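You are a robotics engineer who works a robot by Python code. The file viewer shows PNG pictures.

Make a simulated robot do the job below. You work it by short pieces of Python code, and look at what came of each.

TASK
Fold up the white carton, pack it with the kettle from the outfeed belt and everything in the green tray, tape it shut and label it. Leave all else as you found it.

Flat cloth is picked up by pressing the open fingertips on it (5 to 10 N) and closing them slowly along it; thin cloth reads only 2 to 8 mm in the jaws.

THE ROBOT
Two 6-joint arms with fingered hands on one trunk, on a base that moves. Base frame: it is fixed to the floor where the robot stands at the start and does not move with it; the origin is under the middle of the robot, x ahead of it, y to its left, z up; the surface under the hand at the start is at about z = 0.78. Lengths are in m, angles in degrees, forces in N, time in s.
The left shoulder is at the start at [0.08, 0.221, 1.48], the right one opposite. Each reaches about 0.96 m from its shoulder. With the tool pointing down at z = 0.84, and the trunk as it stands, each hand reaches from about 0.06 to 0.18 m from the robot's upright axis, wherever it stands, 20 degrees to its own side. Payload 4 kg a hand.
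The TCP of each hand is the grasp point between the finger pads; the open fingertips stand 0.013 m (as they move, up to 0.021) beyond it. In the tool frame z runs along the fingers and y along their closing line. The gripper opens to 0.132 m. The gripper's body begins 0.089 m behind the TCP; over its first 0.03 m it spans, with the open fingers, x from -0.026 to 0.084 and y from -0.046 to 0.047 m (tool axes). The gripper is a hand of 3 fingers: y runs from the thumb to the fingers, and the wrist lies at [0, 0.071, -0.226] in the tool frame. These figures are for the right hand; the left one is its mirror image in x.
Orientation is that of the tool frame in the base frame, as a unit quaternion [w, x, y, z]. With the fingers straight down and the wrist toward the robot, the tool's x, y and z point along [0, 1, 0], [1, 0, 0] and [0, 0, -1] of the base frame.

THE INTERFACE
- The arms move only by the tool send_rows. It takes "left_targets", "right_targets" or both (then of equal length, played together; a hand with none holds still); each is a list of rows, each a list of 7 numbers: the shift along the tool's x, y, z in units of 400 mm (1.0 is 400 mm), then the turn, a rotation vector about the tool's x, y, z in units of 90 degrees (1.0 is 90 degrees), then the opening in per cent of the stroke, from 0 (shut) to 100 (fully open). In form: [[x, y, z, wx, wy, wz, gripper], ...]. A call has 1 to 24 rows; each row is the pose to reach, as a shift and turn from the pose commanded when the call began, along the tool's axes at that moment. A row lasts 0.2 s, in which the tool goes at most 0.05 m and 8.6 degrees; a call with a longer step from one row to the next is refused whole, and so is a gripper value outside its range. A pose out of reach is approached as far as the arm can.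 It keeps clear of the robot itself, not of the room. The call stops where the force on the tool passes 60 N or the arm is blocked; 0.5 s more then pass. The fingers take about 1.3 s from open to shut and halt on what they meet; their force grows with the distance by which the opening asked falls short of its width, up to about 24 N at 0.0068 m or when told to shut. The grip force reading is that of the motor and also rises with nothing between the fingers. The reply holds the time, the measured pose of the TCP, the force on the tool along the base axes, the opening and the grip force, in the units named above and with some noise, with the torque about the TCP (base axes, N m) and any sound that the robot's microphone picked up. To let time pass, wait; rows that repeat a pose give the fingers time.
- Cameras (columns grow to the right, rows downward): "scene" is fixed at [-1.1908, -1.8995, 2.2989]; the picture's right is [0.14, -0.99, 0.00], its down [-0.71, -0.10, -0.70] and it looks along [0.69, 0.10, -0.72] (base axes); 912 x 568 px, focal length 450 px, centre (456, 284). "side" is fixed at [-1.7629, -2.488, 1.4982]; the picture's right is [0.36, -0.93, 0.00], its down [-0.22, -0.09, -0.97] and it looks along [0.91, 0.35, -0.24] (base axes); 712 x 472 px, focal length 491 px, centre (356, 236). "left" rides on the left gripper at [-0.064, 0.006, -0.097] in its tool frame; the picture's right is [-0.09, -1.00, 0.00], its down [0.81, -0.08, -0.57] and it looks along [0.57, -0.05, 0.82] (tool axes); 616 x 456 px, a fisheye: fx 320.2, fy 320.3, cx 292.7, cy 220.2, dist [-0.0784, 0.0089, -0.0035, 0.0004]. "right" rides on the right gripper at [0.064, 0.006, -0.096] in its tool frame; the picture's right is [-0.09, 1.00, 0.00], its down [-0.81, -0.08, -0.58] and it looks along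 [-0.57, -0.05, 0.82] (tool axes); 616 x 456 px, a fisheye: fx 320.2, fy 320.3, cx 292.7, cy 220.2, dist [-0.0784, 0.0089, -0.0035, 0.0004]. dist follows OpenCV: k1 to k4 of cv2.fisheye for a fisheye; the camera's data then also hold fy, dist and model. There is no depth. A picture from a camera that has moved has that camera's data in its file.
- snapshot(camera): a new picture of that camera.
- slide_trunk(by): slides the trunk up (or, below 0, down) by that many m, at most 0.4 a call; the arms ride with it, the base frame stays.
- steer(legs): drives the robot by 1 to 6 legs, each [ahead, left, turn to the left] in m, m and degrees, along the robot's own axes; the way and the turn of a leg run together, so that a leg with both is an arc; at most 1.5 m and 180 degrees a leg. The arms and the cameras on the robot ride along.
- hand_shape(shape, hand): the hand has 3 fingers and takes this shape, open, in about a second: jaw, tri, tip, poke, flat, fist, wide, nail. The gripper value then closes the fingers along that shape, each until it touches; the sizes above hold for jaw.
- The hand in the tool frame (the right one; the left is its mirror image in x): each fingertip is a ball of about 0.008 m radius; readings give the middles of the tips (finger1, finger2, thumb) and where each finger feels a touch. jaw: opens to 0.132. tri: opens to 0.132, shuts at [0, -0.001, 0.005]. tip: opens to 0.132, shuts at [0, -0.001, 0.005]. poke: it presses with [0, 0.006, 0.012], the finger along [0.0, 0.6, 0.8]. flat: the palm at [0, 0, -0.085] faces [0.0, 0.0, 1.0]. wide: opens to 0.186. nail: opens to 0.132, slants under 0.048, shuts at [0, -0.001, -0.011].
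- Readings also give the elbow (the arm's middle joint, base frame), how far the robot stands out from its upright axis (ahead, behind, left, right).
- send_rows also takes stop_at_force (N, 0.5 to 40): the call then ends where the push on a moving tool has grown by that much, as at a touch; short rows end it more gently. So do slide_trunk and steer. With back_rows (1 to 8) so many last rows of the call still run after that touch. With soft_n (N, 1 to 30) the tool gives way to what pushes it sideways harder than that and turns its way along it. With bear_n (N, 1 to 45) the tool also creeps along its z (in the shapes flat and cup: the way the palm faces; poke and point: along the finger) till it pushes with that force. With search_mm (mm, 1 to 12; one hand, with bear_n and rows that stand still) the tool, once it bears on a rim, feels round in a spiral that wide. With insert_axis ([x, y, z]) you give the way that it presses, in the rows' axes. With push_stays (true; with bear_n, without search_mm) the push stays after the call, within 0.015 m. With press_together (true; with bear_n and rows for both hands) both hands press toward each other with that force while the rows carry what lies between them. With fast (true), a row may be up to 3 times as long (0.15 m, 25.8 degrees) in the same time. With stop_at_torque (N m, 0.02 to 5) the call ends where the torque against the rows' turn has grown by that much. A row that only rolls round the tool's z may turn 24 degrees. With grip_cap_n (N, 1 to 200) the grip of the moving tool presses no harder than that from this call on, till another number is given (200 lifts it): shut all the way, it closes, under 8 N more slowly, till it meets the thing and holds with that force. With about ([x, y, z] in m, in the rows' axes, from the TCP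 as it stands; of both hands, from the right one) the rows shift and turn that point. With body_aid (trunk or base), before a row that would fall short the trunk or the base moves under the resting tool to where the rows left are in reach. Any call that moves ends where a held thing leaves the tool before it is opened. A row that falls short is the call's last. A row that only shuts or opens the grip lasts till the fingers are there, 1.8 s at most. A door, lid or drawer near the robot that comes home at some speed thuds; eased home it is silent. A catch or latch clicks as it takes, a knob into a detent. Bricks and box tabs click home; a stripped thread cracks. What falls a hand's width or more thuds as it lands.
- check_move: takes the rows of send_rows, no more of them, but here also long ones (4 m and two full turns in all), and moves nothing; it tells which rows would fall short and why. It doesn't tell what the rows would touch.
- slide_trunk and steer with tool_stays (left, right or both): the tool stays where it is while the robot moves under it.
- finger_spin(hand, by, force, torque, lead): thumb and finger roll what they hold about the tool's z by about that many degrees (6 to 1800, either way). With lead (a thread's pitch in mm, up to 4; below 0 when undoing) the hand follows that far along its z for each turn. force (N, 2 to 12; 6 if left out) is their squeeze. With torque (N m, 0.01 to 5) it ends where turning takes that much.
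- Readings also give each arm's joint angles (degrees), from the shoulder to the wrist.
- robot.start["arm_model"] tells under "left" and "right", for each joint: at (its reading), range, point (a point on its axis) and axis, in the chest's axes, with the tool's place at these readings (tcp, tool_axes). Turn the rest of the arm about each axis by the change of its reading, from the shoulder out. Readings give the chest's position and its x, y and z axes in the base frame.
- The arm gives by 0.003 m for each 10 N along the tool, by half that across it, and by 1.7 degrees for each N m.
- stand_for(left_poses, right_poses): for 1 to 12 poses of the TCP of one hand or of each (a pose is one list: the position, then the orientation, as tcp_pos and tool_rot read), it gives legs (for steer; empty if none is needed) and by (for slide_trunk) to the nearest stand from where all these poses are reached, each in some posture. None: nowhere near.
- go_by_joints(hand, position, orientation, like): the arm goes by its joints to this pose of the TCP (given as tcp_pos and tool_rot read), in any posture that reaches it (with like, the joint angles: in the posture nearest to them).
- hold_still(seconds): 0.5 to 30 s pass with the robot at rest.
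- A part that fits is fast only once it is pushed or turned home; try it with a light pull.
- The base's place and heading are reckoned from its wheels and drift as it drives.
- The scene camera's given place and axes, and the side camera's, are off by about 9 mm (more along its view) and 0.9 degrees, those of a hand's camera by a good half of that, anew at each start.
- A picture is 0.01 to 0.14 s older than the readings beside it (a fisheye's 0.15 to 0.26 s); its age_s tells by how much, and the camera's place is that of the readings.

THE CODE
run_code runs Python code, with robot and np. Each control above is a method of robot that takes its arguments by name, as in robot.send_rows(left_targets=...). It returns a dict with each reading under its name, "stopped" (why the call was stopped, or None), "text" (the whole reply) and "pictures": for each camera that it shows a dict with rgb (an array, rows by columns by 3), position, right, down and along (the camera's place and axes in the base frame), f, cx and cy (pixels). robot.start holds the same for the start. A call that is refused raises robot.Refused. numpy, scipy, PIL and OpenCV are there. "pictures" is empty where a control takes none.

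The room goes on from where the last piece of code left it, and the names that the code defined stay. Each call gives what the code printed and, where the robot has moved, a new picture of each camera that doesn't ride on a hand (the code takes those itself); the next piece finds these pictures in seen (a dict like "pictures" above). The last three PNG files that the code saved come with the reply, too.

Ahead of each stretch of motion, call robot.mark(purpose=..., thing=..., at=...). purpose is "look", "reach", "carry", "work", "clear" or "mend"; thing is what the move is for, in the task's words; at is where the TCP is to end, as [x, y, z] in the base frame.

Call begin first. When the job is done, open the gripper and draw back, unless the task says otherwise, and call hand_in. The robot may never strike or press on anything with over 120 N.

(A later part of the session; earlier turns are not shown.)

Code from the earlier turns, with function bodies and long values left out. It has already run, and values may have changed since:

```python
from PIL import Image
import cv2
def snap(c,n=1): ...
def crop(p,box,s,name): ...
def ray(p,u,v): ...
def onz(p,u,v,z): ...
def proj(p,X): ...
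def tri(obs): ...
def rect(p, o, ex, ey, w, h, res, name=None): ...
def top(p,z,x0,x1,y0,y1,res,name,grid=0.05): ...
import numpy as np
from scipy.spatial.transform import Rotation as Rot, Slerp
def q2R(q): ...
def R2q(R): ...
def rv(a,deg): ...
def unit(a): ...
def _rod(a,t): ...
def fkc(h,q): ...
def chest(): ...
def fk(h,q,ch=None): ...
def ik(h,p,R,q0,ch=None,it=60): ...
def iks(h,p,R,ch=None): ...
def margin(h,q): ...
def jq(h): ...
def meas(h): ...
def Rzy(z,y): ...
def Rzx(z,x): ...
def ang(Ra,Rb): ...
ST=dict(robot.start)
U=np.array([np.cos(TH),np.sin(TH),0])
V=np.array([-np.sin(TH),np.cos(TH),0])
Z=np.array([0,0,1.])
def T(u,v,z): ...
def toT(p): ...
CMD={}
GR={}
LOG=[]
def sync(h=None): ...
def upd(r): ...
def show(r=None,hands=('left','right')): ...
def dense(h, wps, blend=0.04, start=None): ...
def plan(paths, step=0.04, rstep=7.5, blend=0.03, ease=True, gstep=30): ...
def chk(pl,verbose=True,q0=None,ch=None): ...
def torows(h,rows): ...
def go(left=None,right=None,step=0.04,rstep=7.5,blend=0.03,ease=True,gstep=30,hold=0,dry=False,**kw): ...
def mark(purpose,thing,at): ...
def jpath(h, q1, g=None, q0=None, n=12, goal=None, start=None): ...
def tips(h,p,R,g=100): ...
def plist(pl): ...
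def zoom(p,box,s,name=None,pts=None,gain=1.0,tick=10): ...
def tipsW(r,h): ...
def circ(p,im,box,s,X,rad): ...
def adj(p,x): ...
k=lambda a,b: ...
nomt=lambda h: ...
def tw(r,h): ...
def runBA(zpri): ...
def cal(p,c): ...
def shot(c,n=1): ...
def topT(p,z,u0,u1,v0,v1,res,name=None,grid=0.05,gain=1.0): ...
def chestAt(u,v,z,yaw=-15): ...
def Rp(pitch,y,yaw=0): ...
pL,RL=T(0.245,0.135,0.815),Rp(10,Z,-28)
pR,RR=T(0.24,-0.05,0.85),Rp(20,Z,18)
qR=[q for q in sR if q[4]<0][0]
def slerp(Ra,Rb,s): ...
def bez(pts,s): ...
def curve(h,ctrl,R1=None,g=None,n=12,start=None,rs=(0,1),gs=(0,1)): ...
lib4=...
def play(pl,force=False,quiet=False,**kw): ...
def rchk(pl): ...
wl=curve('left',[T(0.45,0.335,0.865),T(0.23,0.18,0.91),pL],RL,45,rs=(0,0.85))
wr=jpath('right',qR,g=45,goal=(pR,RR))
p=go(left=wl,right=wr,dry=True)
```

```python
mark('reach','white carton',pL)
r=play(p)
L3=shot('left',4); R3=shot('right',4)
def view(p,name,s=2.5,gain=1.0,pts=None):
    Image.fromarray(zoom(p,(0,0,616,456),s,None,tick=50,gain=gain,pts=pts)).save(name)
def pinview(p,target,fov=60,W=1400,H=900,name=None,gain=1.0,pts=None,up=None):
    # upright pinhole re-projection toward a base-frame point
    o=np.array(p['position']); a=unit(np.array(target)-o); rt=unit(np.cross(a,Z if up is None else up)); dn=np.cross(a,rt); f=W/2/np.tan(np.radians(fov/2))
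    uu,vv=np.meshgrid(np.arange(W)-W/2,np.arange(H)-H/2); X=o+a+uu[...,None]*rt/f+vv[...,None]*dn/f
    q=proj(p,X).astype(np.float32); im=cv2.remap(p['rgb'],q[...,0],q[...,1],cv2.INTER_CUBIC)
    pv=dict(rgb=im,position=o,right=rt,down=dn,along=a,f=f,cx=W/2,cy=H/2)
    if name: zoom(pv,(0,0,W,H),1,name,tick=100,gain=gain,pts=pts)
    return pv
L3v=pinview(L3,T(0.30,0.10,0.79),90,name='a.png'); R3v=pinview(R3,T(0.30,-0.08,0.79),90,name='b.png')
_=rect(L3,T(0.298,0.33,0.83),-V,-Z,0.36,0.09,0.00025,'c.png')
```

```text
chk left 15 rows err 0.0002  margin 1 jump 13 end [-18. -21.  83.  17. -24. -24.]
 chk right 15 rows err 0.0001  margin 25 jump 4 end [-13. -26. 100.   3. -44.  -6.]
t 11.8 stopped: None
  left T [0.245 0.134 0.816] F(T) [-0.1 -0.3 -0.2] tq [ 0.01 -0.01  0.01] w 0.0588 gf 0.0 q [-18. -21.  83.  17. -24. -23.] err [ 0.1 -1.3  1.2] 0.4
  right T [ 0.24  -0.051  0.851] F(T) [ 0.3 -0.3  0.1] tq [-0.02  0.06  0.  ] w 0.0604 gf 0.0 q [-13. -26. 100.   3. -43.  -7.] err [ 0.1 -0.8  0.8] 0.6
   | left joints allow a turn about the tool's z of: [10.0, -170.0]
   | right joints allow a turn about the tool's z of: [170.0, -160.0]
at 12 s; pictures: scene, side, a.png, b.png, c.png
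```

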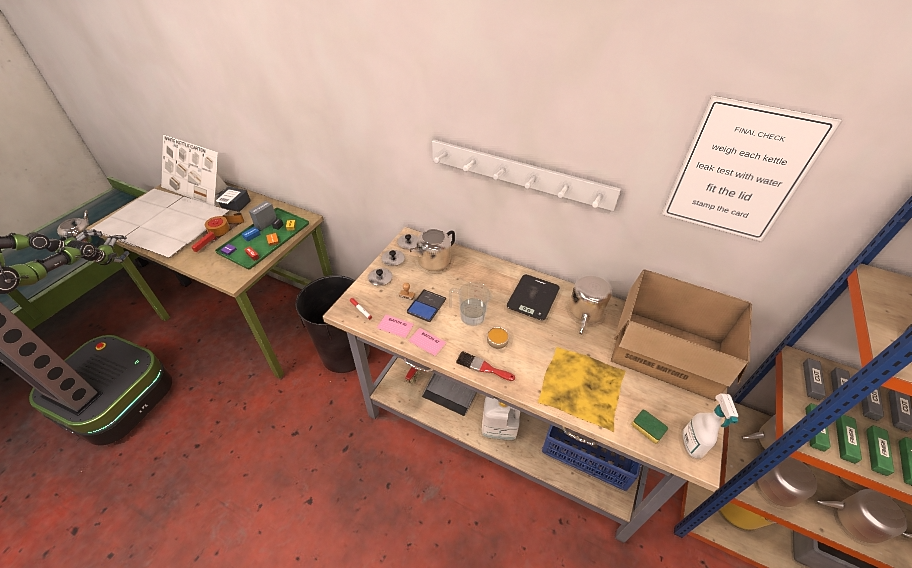

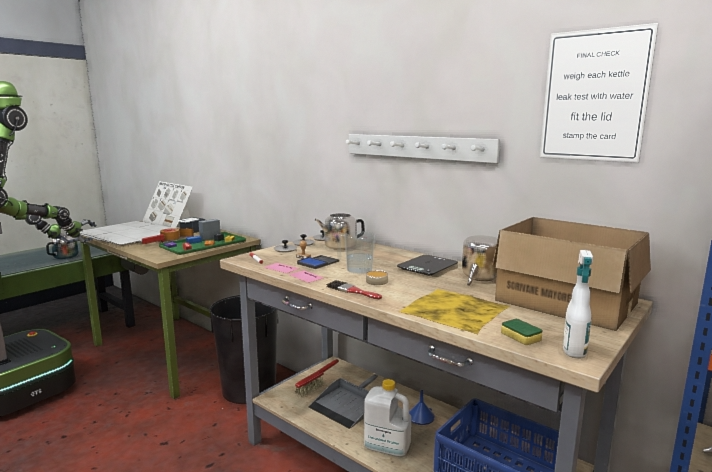

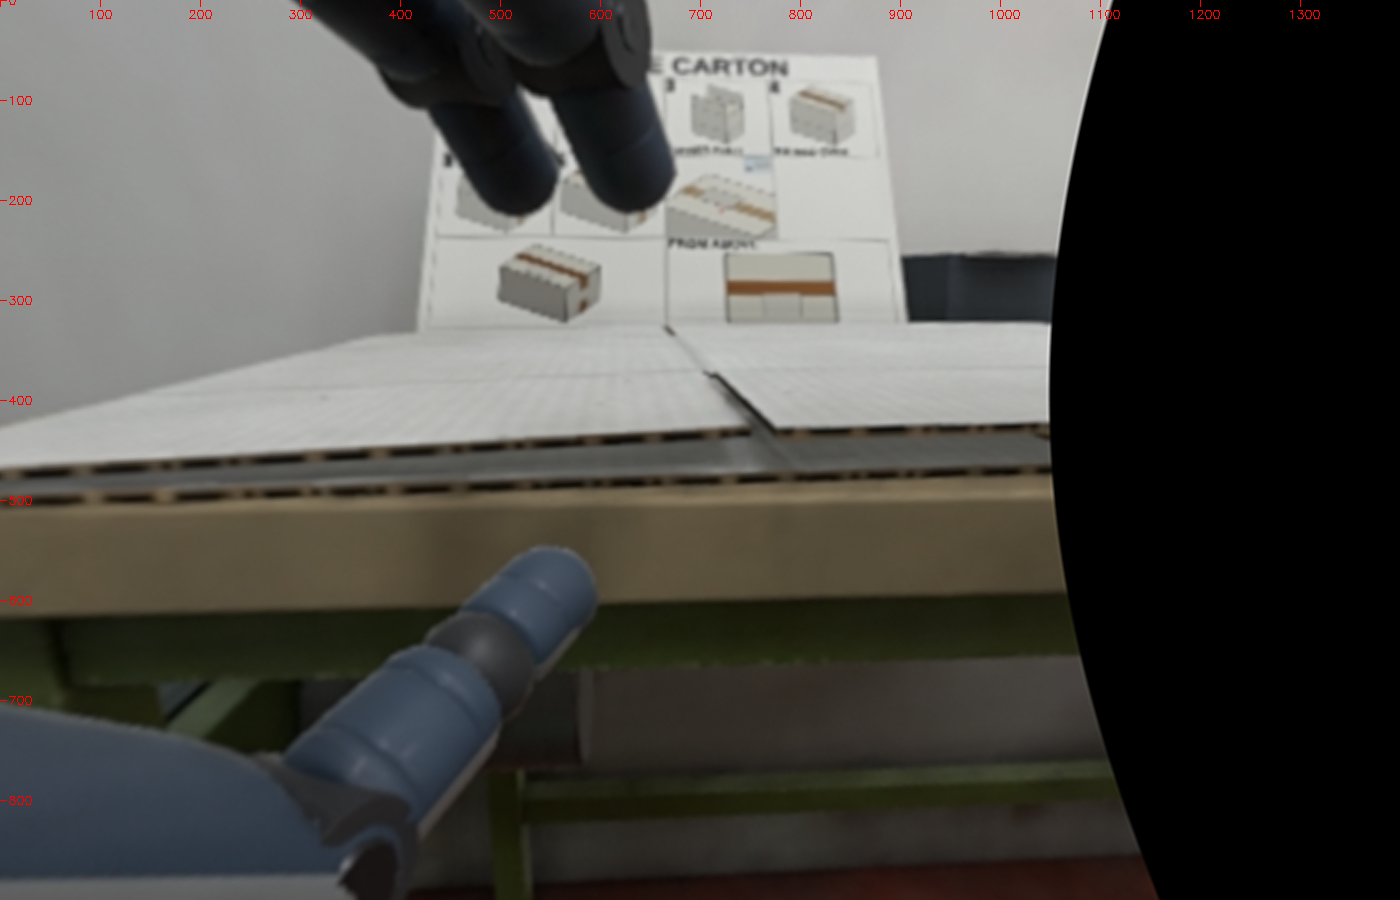

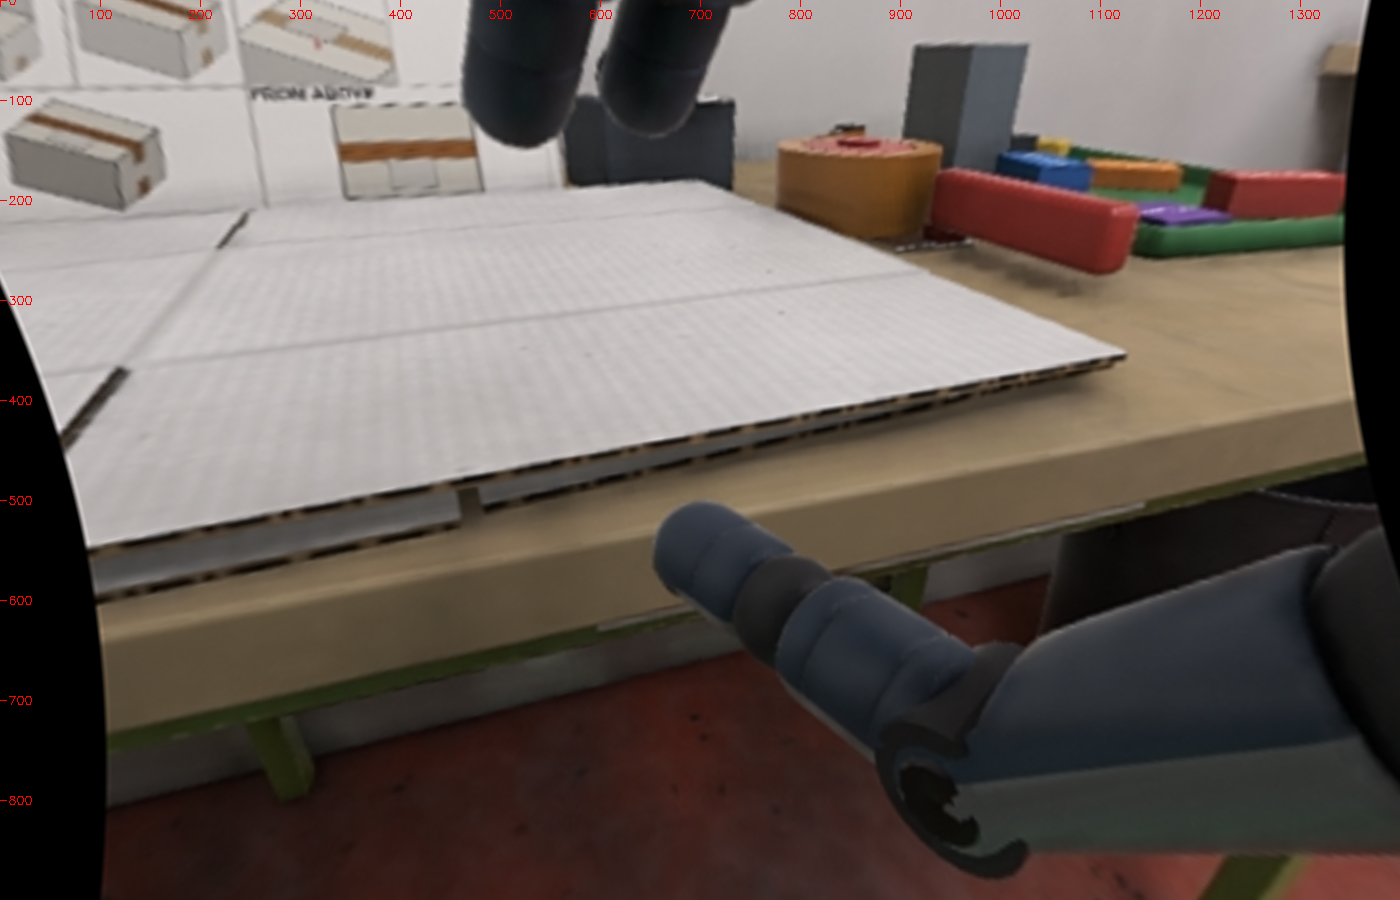

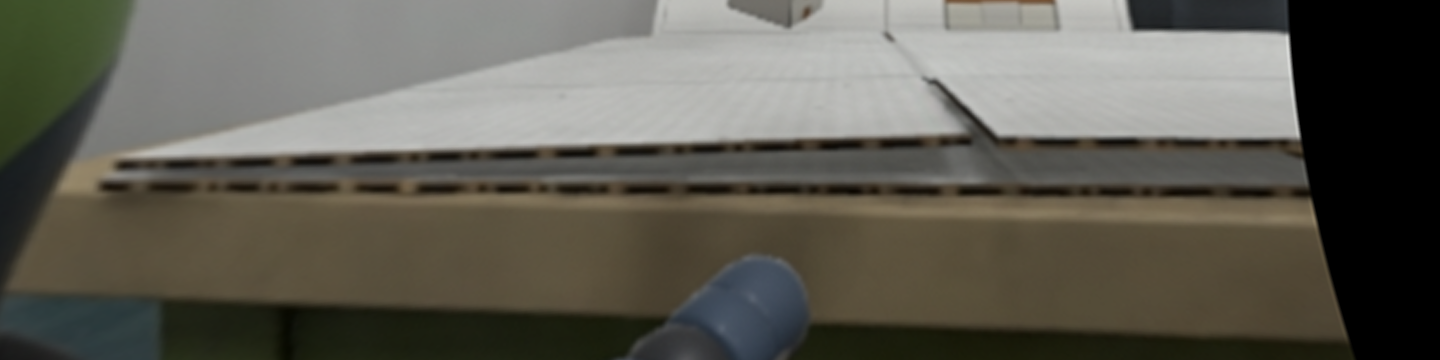

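```python
print(ST['left_fingertips'],ST['right_fingertips'])
for pv,h,nm,box in ((L3v,'left','a.png',np.array([400,100,1050,660])),(R3v,'right','b.png',np.array([30,30,850,640]))):
    im=zoom(pv,box,1.8,tick=50,gain=1.4)
    for X in tipsW(ST,h): circ(pv,im,box,1.8,X,0.008)
    Image.fromarray(im).save(nm)
print('slot end',toT(tri([(L3v,712,374),(R3v,122,370)])[0]),tri([(L3v,712,374),(R3v,122,370)])[1])
def onu(p,a,b,u):
    d=ray(p,a,b); o=np.array(p['position']); return o+d*(u-o@U)/(d@U)
def onv(p,a,b,v):
    d=ray(p,a,b); o=np.array(p['position']); return o+d*(v-o@V)/(d@V)
for u in (0.294,0.298,0.302):
    print(u,'L',toT(onu(L3v,776,429,u)),toT(onu(L3v,776,471,u)),'R',toT(onu(R3v,460,485,u)),toT(onu(R3v,460,523,u)),toT(onu(R3v,483,508,u)),toT(onu(R3v,1126,355,u)))
_=rect(R3,T(0.298,0.09,0.83),-V,-Z,0.36,0.09,0.00025,'c.png')
```

```text
[[-0.0121, 0.0364, 0.0046], [0.0117, 0.0373, 0.0048], [-0.0003, -0.0393, 0.004]] [[0.0111, 0.0377, 0.0056], [-0.0119, 0.0379, 0.0055], [0.0002, -0.0392, 0.0046]]
slot end [0.41  0.082 0.796] [0.0013715595437261859, 0.0013715595437262247]
0.294 L [0.294 0.081 0.796] [0.294 0.081 0.785] R [ 0.294 -0.015  0.797] [ 0.294 -0.013  0.786] [ 0.294 -0.019  0.789] [ 0.294 -0.235  0.798]
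0.298 L [0.298 0.08  0.795] [0.298 0.08  0.784] R [ 0.298 -0.015  0.795] [ 0.298 -0.013  0.784] [ 0.298 -0.019  0.787] [ 0.298 -0.241  0.796]
0.302 L [0.302 0.08  0.795] [0.302 0.079 0.783] R [ 0.302 -0.015  0.792] [ 0.302 -0.013  0.781] [ 0.302 -0.019  0.784] [ 0.302 -0.247  0.794]
at 12 s; pictures: a.png, b.png, c.png
```

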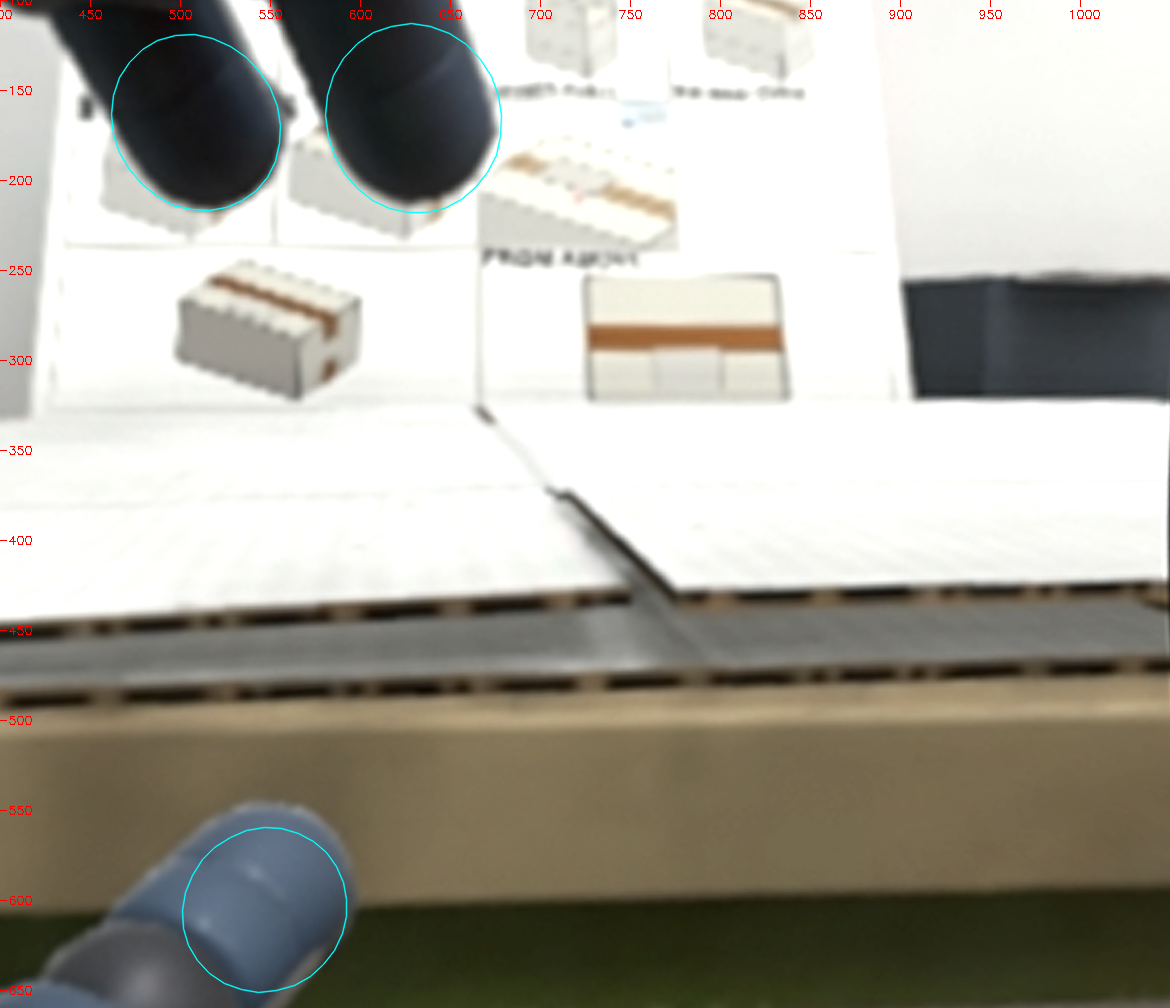

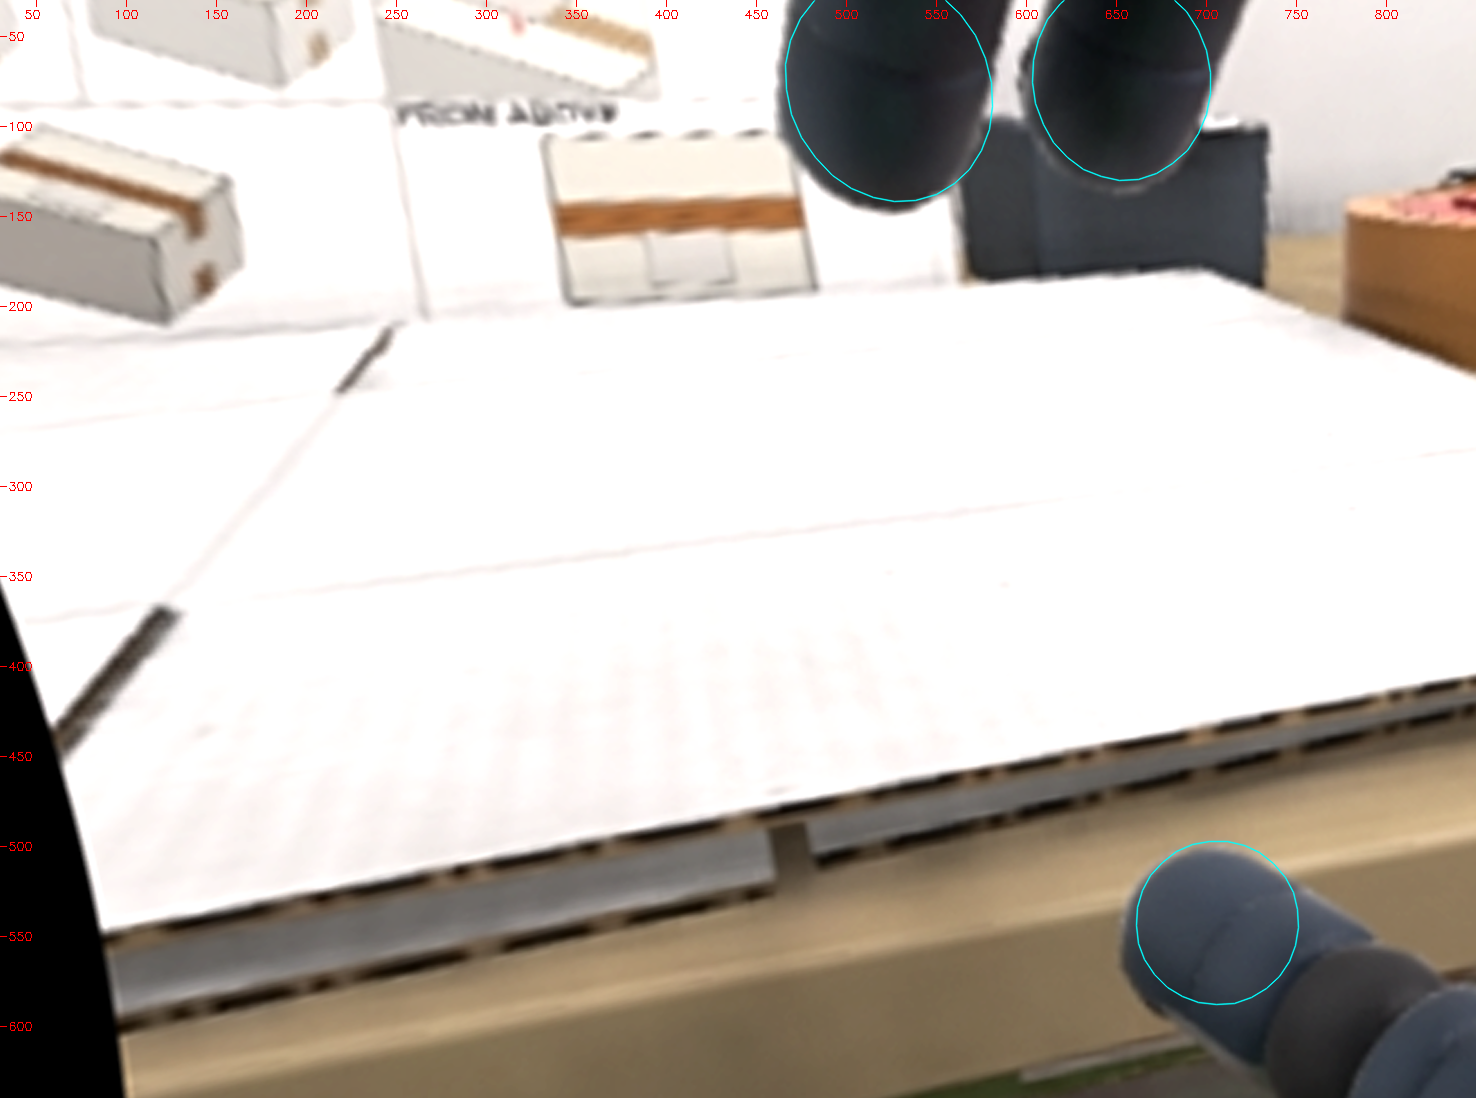

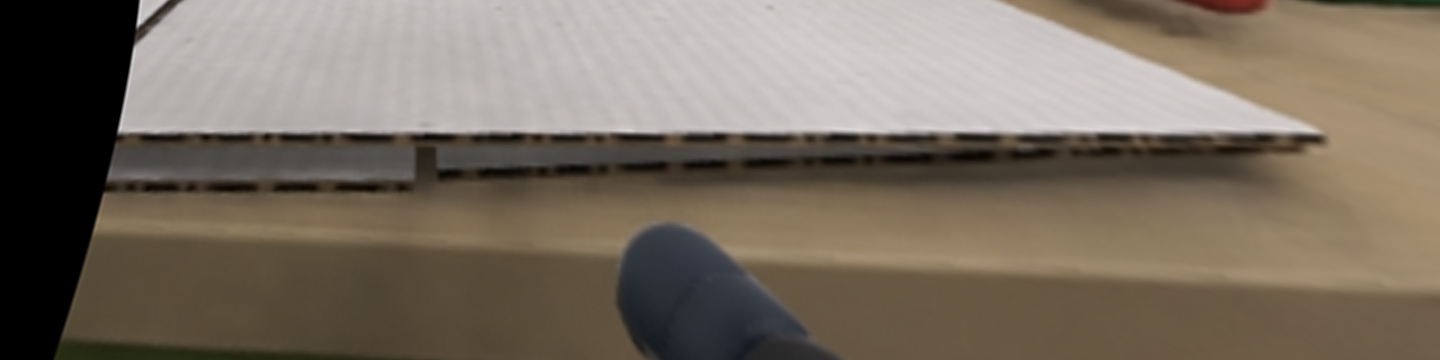

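```python
def onplane(p,a,b,P0,n):
    d=ray(p,a,b); o=np.array(p['position']); return o+d*((P0-o)@n)/(d@n)
for pv,h,pts in ((L3v,'left',[(549,592),(480,660),(365,850)]),(R3v,'right',[(703,547),(785,608),(935,790)])):
    p0,R0_=meas(h); print(h,[ (R0_.T@(onplane(pv,a,b,p0,R0_[:,0])-p0)).round(4) for a,b in pts])
TH45=np.array([0,-0.0385,0.0045])
RR=Rp(24,Z,24); RL=Rp(15,Z,-28)
def atth(ball,R,off=TH45): return np.array(ball)-R@off
pR=atth(T(0.277,0.0,0.7905),RR); pL=atth(T(0.272,0.125,0.797),RL)
p=go(left=[(pL+0.012*Z-0.012*U,RL),(pL,RL)],right=[(pR+0.008*Z-0.014*U,RR),(pR,RR)],step=0.025,blend=0.012,dry=True)
mark('reach','white carton: upper flap edge',pR)
r=play(p)
L4=shot('left',3); R4=shot('right',3)
for p_,h,nm,tg in ((L4,'left','a.png',T(0.29,0.125,0.795)),(R4,'right','b.png',T(0.29,0.0,0.795))):
    pv=pinview(p_,tg,50,1200,800); im=zoom(pv,(0,0,1200,800),1,tick=100,gain=1.2)
    for X in tipsW(ST,h): circ(pv,im,np.array([0,0]),1,X,0.008)
    Image.fromarray(im).save(nm); print(h,toT(tipsW(ST,h)[2]))
```

```text
left [array([ 0.   , -0.037,  0.005]), array([ 0.   , -0.043, -0.014]), array([ 0.   , -0.061, -0.036])]
right [array([-0.   , -0.041,  0.006]), array([-0.   , -0.048, -0.013]), array([-0.   , -0.07 , -0.036])]
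 chk left 5 rows err 0.0002  margin 46 jump 5 end [-19. -17.  88.   9. -36. -15.]
 chk right 5 rows err 0.0002  margin 41 jump 3 end [-18. -15.  90.   3. -49.  -7.]
 chk left 5 rows err 0.0002  margin 46 jump 5 end [-19. -17.  88.   9. -36. -15.]
 chk right 5 rows err 0.0002  margin 41 jump 3 end [-18. -15.  90.   3. -49.  -7.]
t 13.9 stopped: None
  left T [0.276 0.121 0.838] F(T) [-0.4 -0.2  0.6] tq [-0.01  0.02  0.03] w 0.0588 gf 0.0 q [-19. -18.  89.   9. -36. -14.] err [-0.8 -1.1  2.2] 0.4
  right T [0.286 0.006 0.826] F(T) [ 0.6  0.2 -0.5] tq [ 0.02  0.01 -0.03] w 0.0604 gf 0.1 q [-19. -16.  90.   3. -49.  -6.] err [-1.3  1.1 -1.3] 0.3
   | left joints allow a turn about the tool's z of: [150.0, -170.0]
   | right joints allow a turn about the tool's z of: [170.0, -160.0]
left [0.271 0.124 0.799]
right [0.276 0.001 0.789]
at 14 s; pictures: scene, side, a.png, b.png
```

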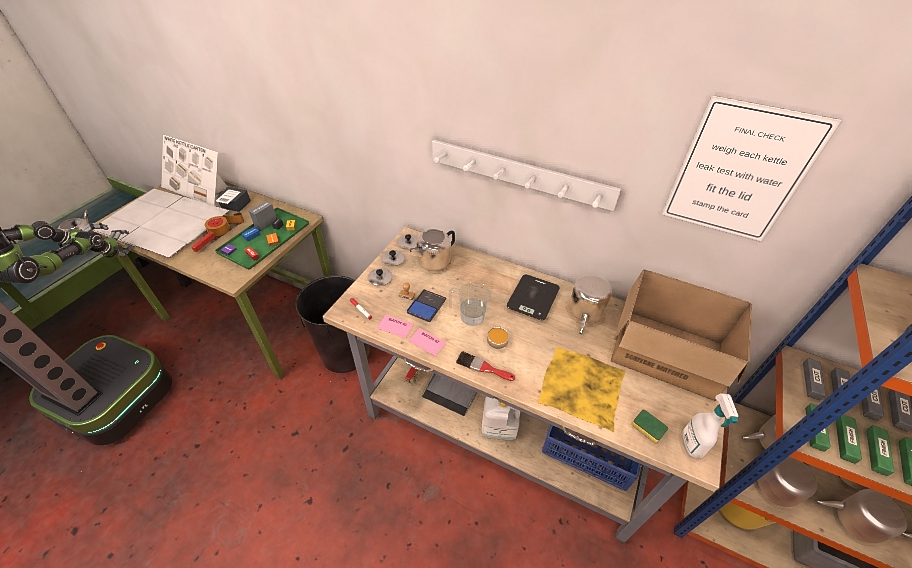

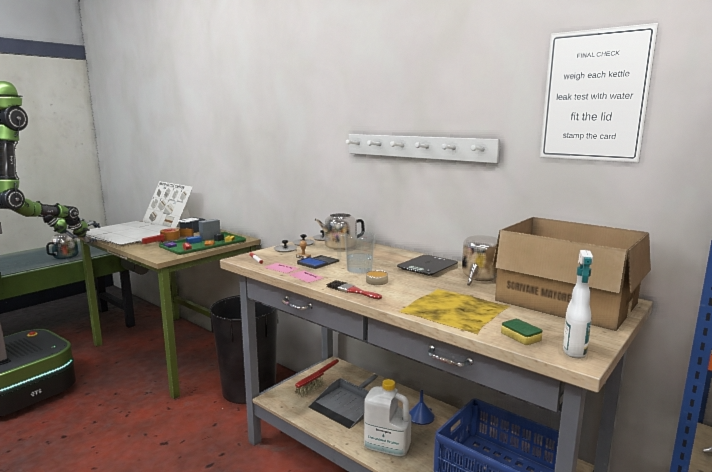

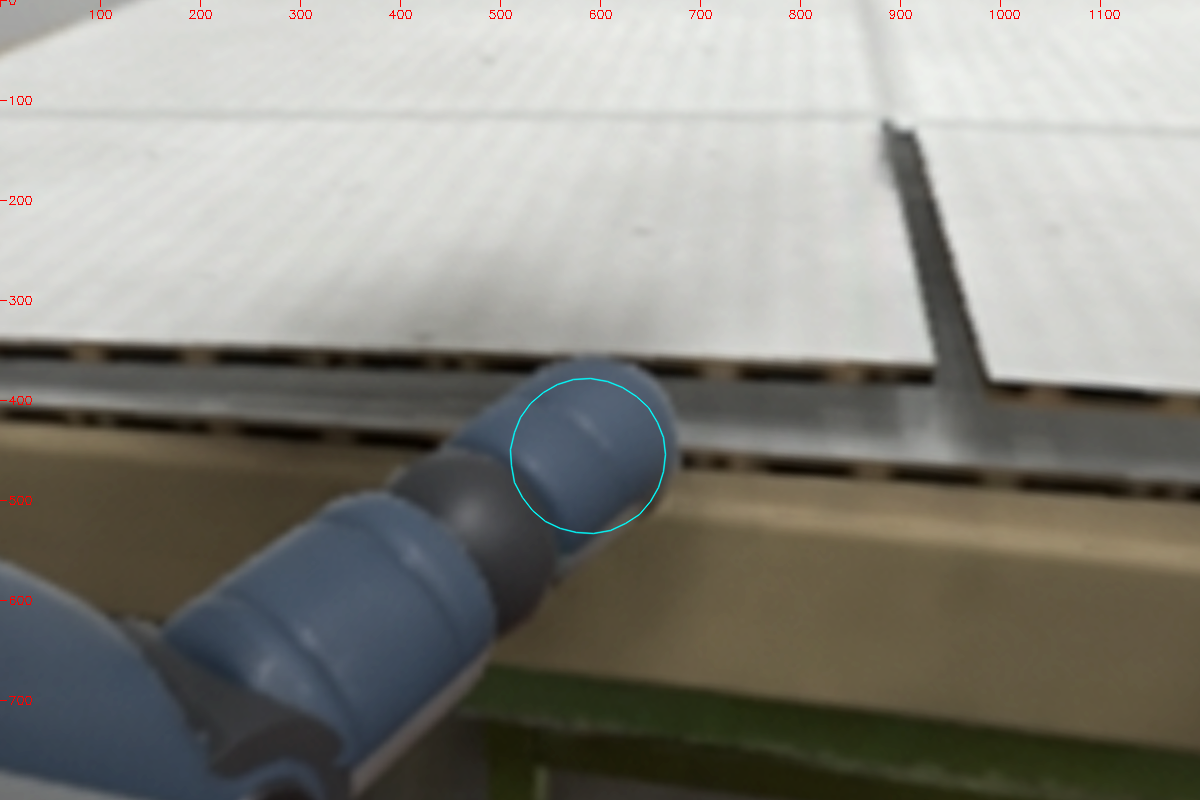

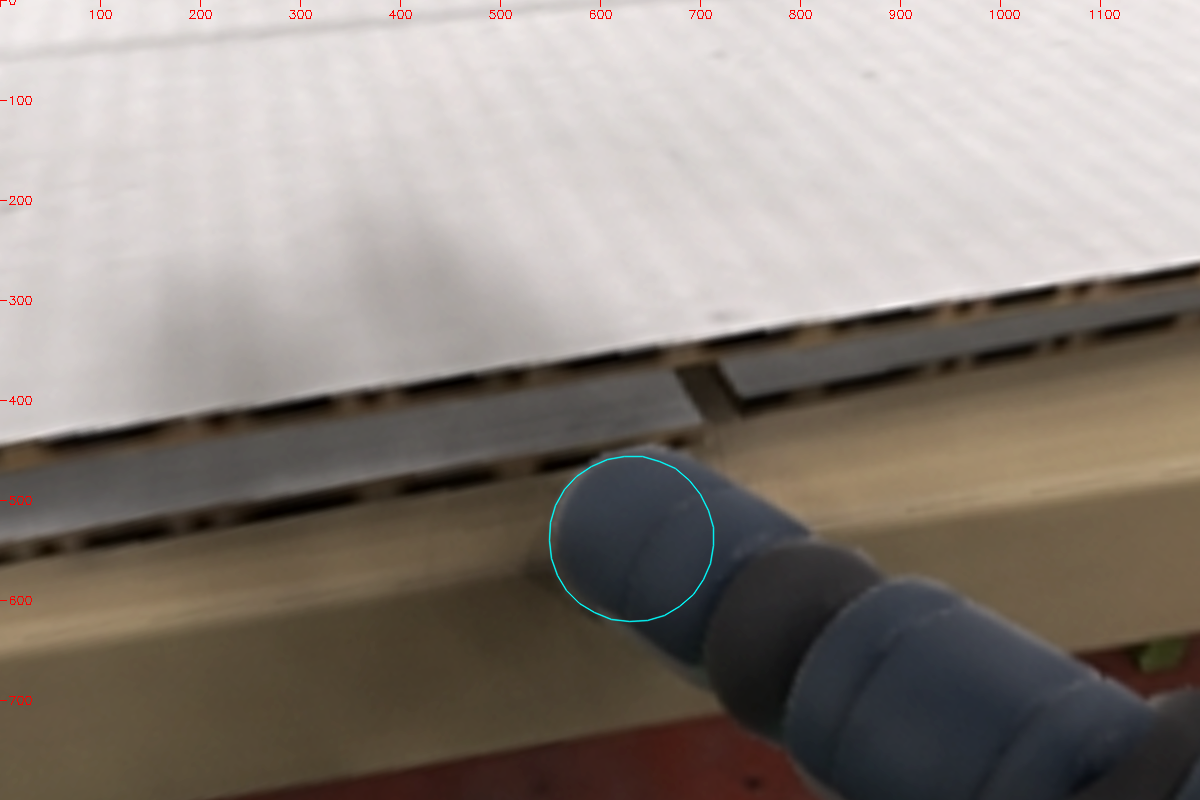

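```python
b0=CMD['right'][0]
mark('work','white carton: lift the upper layer',b0+T(0.022,0,0.015))
r=go(right=[(b0+T(0.017,0,0.0005),),(b0+T(0.0195,0,0.005),),(b0+T(0.022,0,0.015),)],step=0.005,blend=0.001)
def two(tl,tr,fov=70,gain=1.1):
    global Lc,Rc,Lv,Rv
    Lc=shot('left',2); Rc=shot('right',2)
    Lv=pinview(Lc,tl,fov,1200,800,name='a.png',gain=gain); Rv=pinview(Rc,tr,fov,1200,800,name='b.png',gain=gain)
two(T(0.29,0.125,0.80),T(0.29,0.0,0.80))
```

```text
chk right 8 rows err 0.0001  margin 51 jump 1 end [-17. -13.  91.   4. -52.  -8.]
t 15.9 stopped: None
  right T [0.308 0.005 0.841] F(T) [-1.5 -0.2 -0.7] tq [ 0.04  0.05 -0.01] w 0.0607 gf 0.1 q [-17. -14.  92.   3. -52.  -8.] err [-1.6  0.6 -1.1] 0.2
   | right_touch: [-, -, [-0.0039, -0.0423, 0.0129]]
   | right joints allow a turn about the tool's z of: [170.0, -150.0]
at 16 s; pictures: scene, side, a.png, b.png
```

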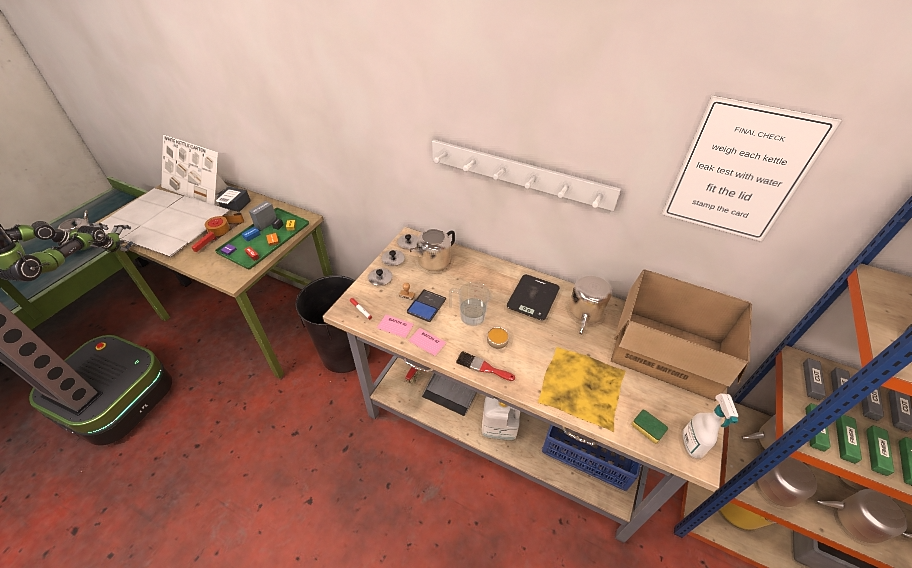

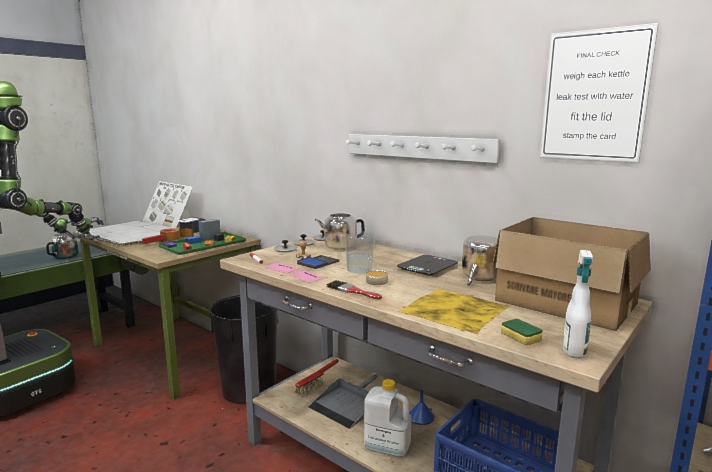

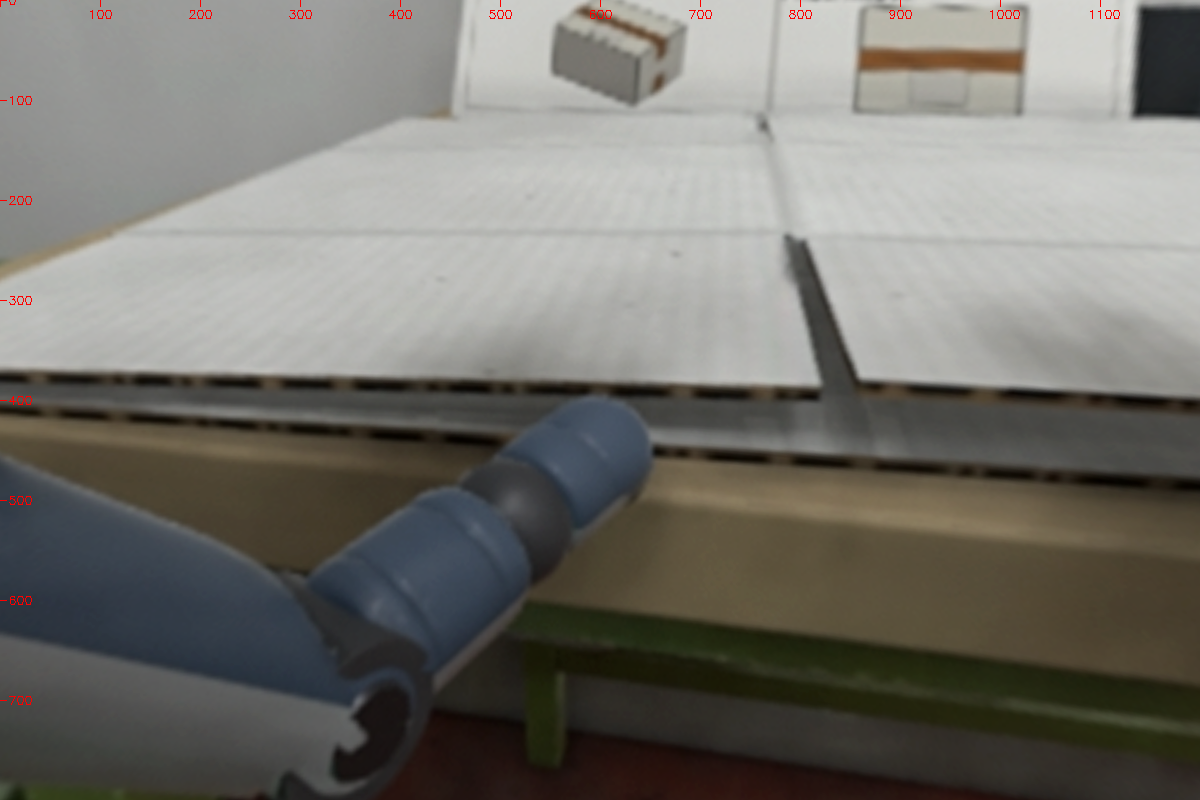

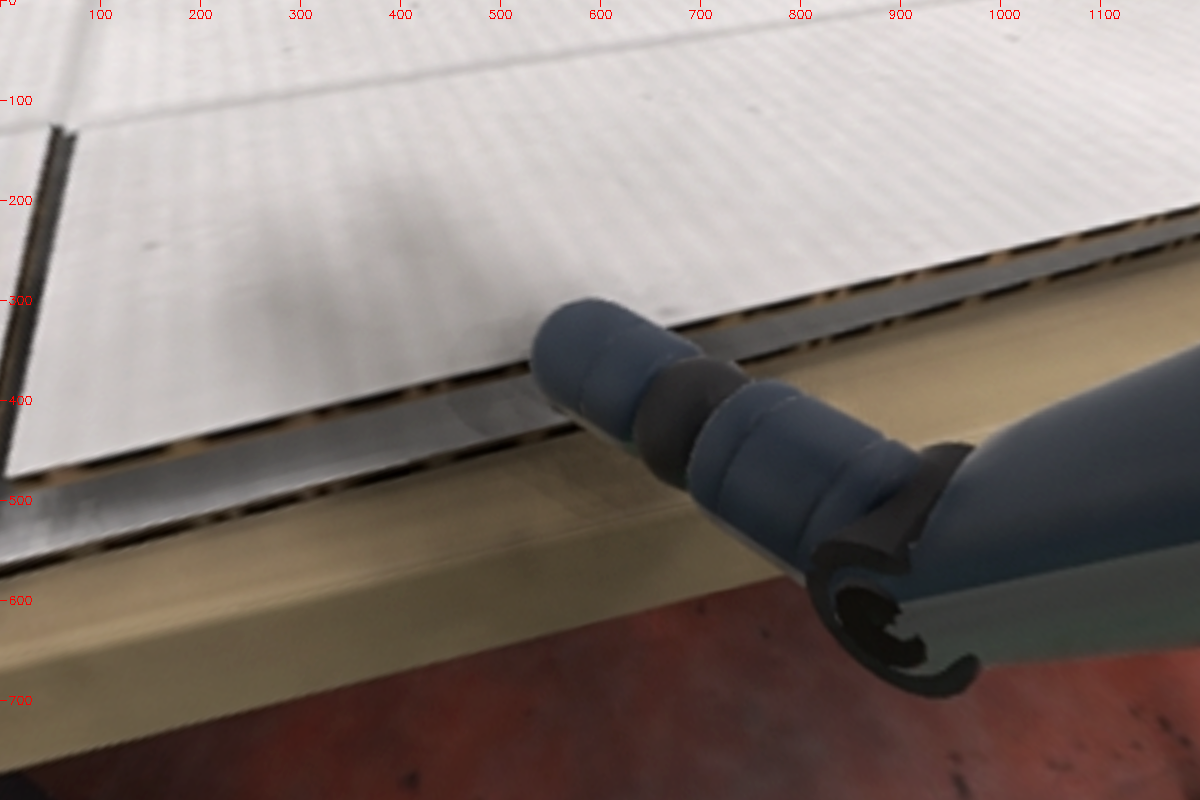

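```python
r=upd(robot.hold_still(seconds=0.8)); show(r)
Lc=shot('left',4); Rc=shot('right',4)
zoom(Lc,(250,0,450,130),7,'a.png',gain=1.3)
zoom(Rc,(130,130,300,290),7,'b.png',gain=1.5)
_=rect(Lc,T(0.304,0.33,0.83),-V,-Z,0.36,0.09,0.00025,'c.png')
```

```text
t 16.7 stopped: None
  left T [0.276 0.121 0.838] F(T) [-0.3  0.2 -0.6] tq [-0.    0.04  0.  ] w 0.0588 gf 0.1 q [-19. -18.  89.   9. -36. -14.] err [-1.  -1.2  2.3] 0.4
  right T [0.308 0.005 0.842] F(T) [ 0.2 -0.3 -1.8] tq [ 0.02  0.08 -0.01] w 0.0598 gf 0.1 q [-17. -14.  92.   3. -52.  -8.] err [-1.4  0.6 -0.9] 0.2
   | left_mean force: [0.42, 0.16, -0.14]
   | right_mean force: [-1.04, 0.55, -1.0]
   | right_touch: [-, -, [-0.0044, -0.0402, 0.013]]
at 17 s; pictures: scene, side, a.png, b.png, c.png
```

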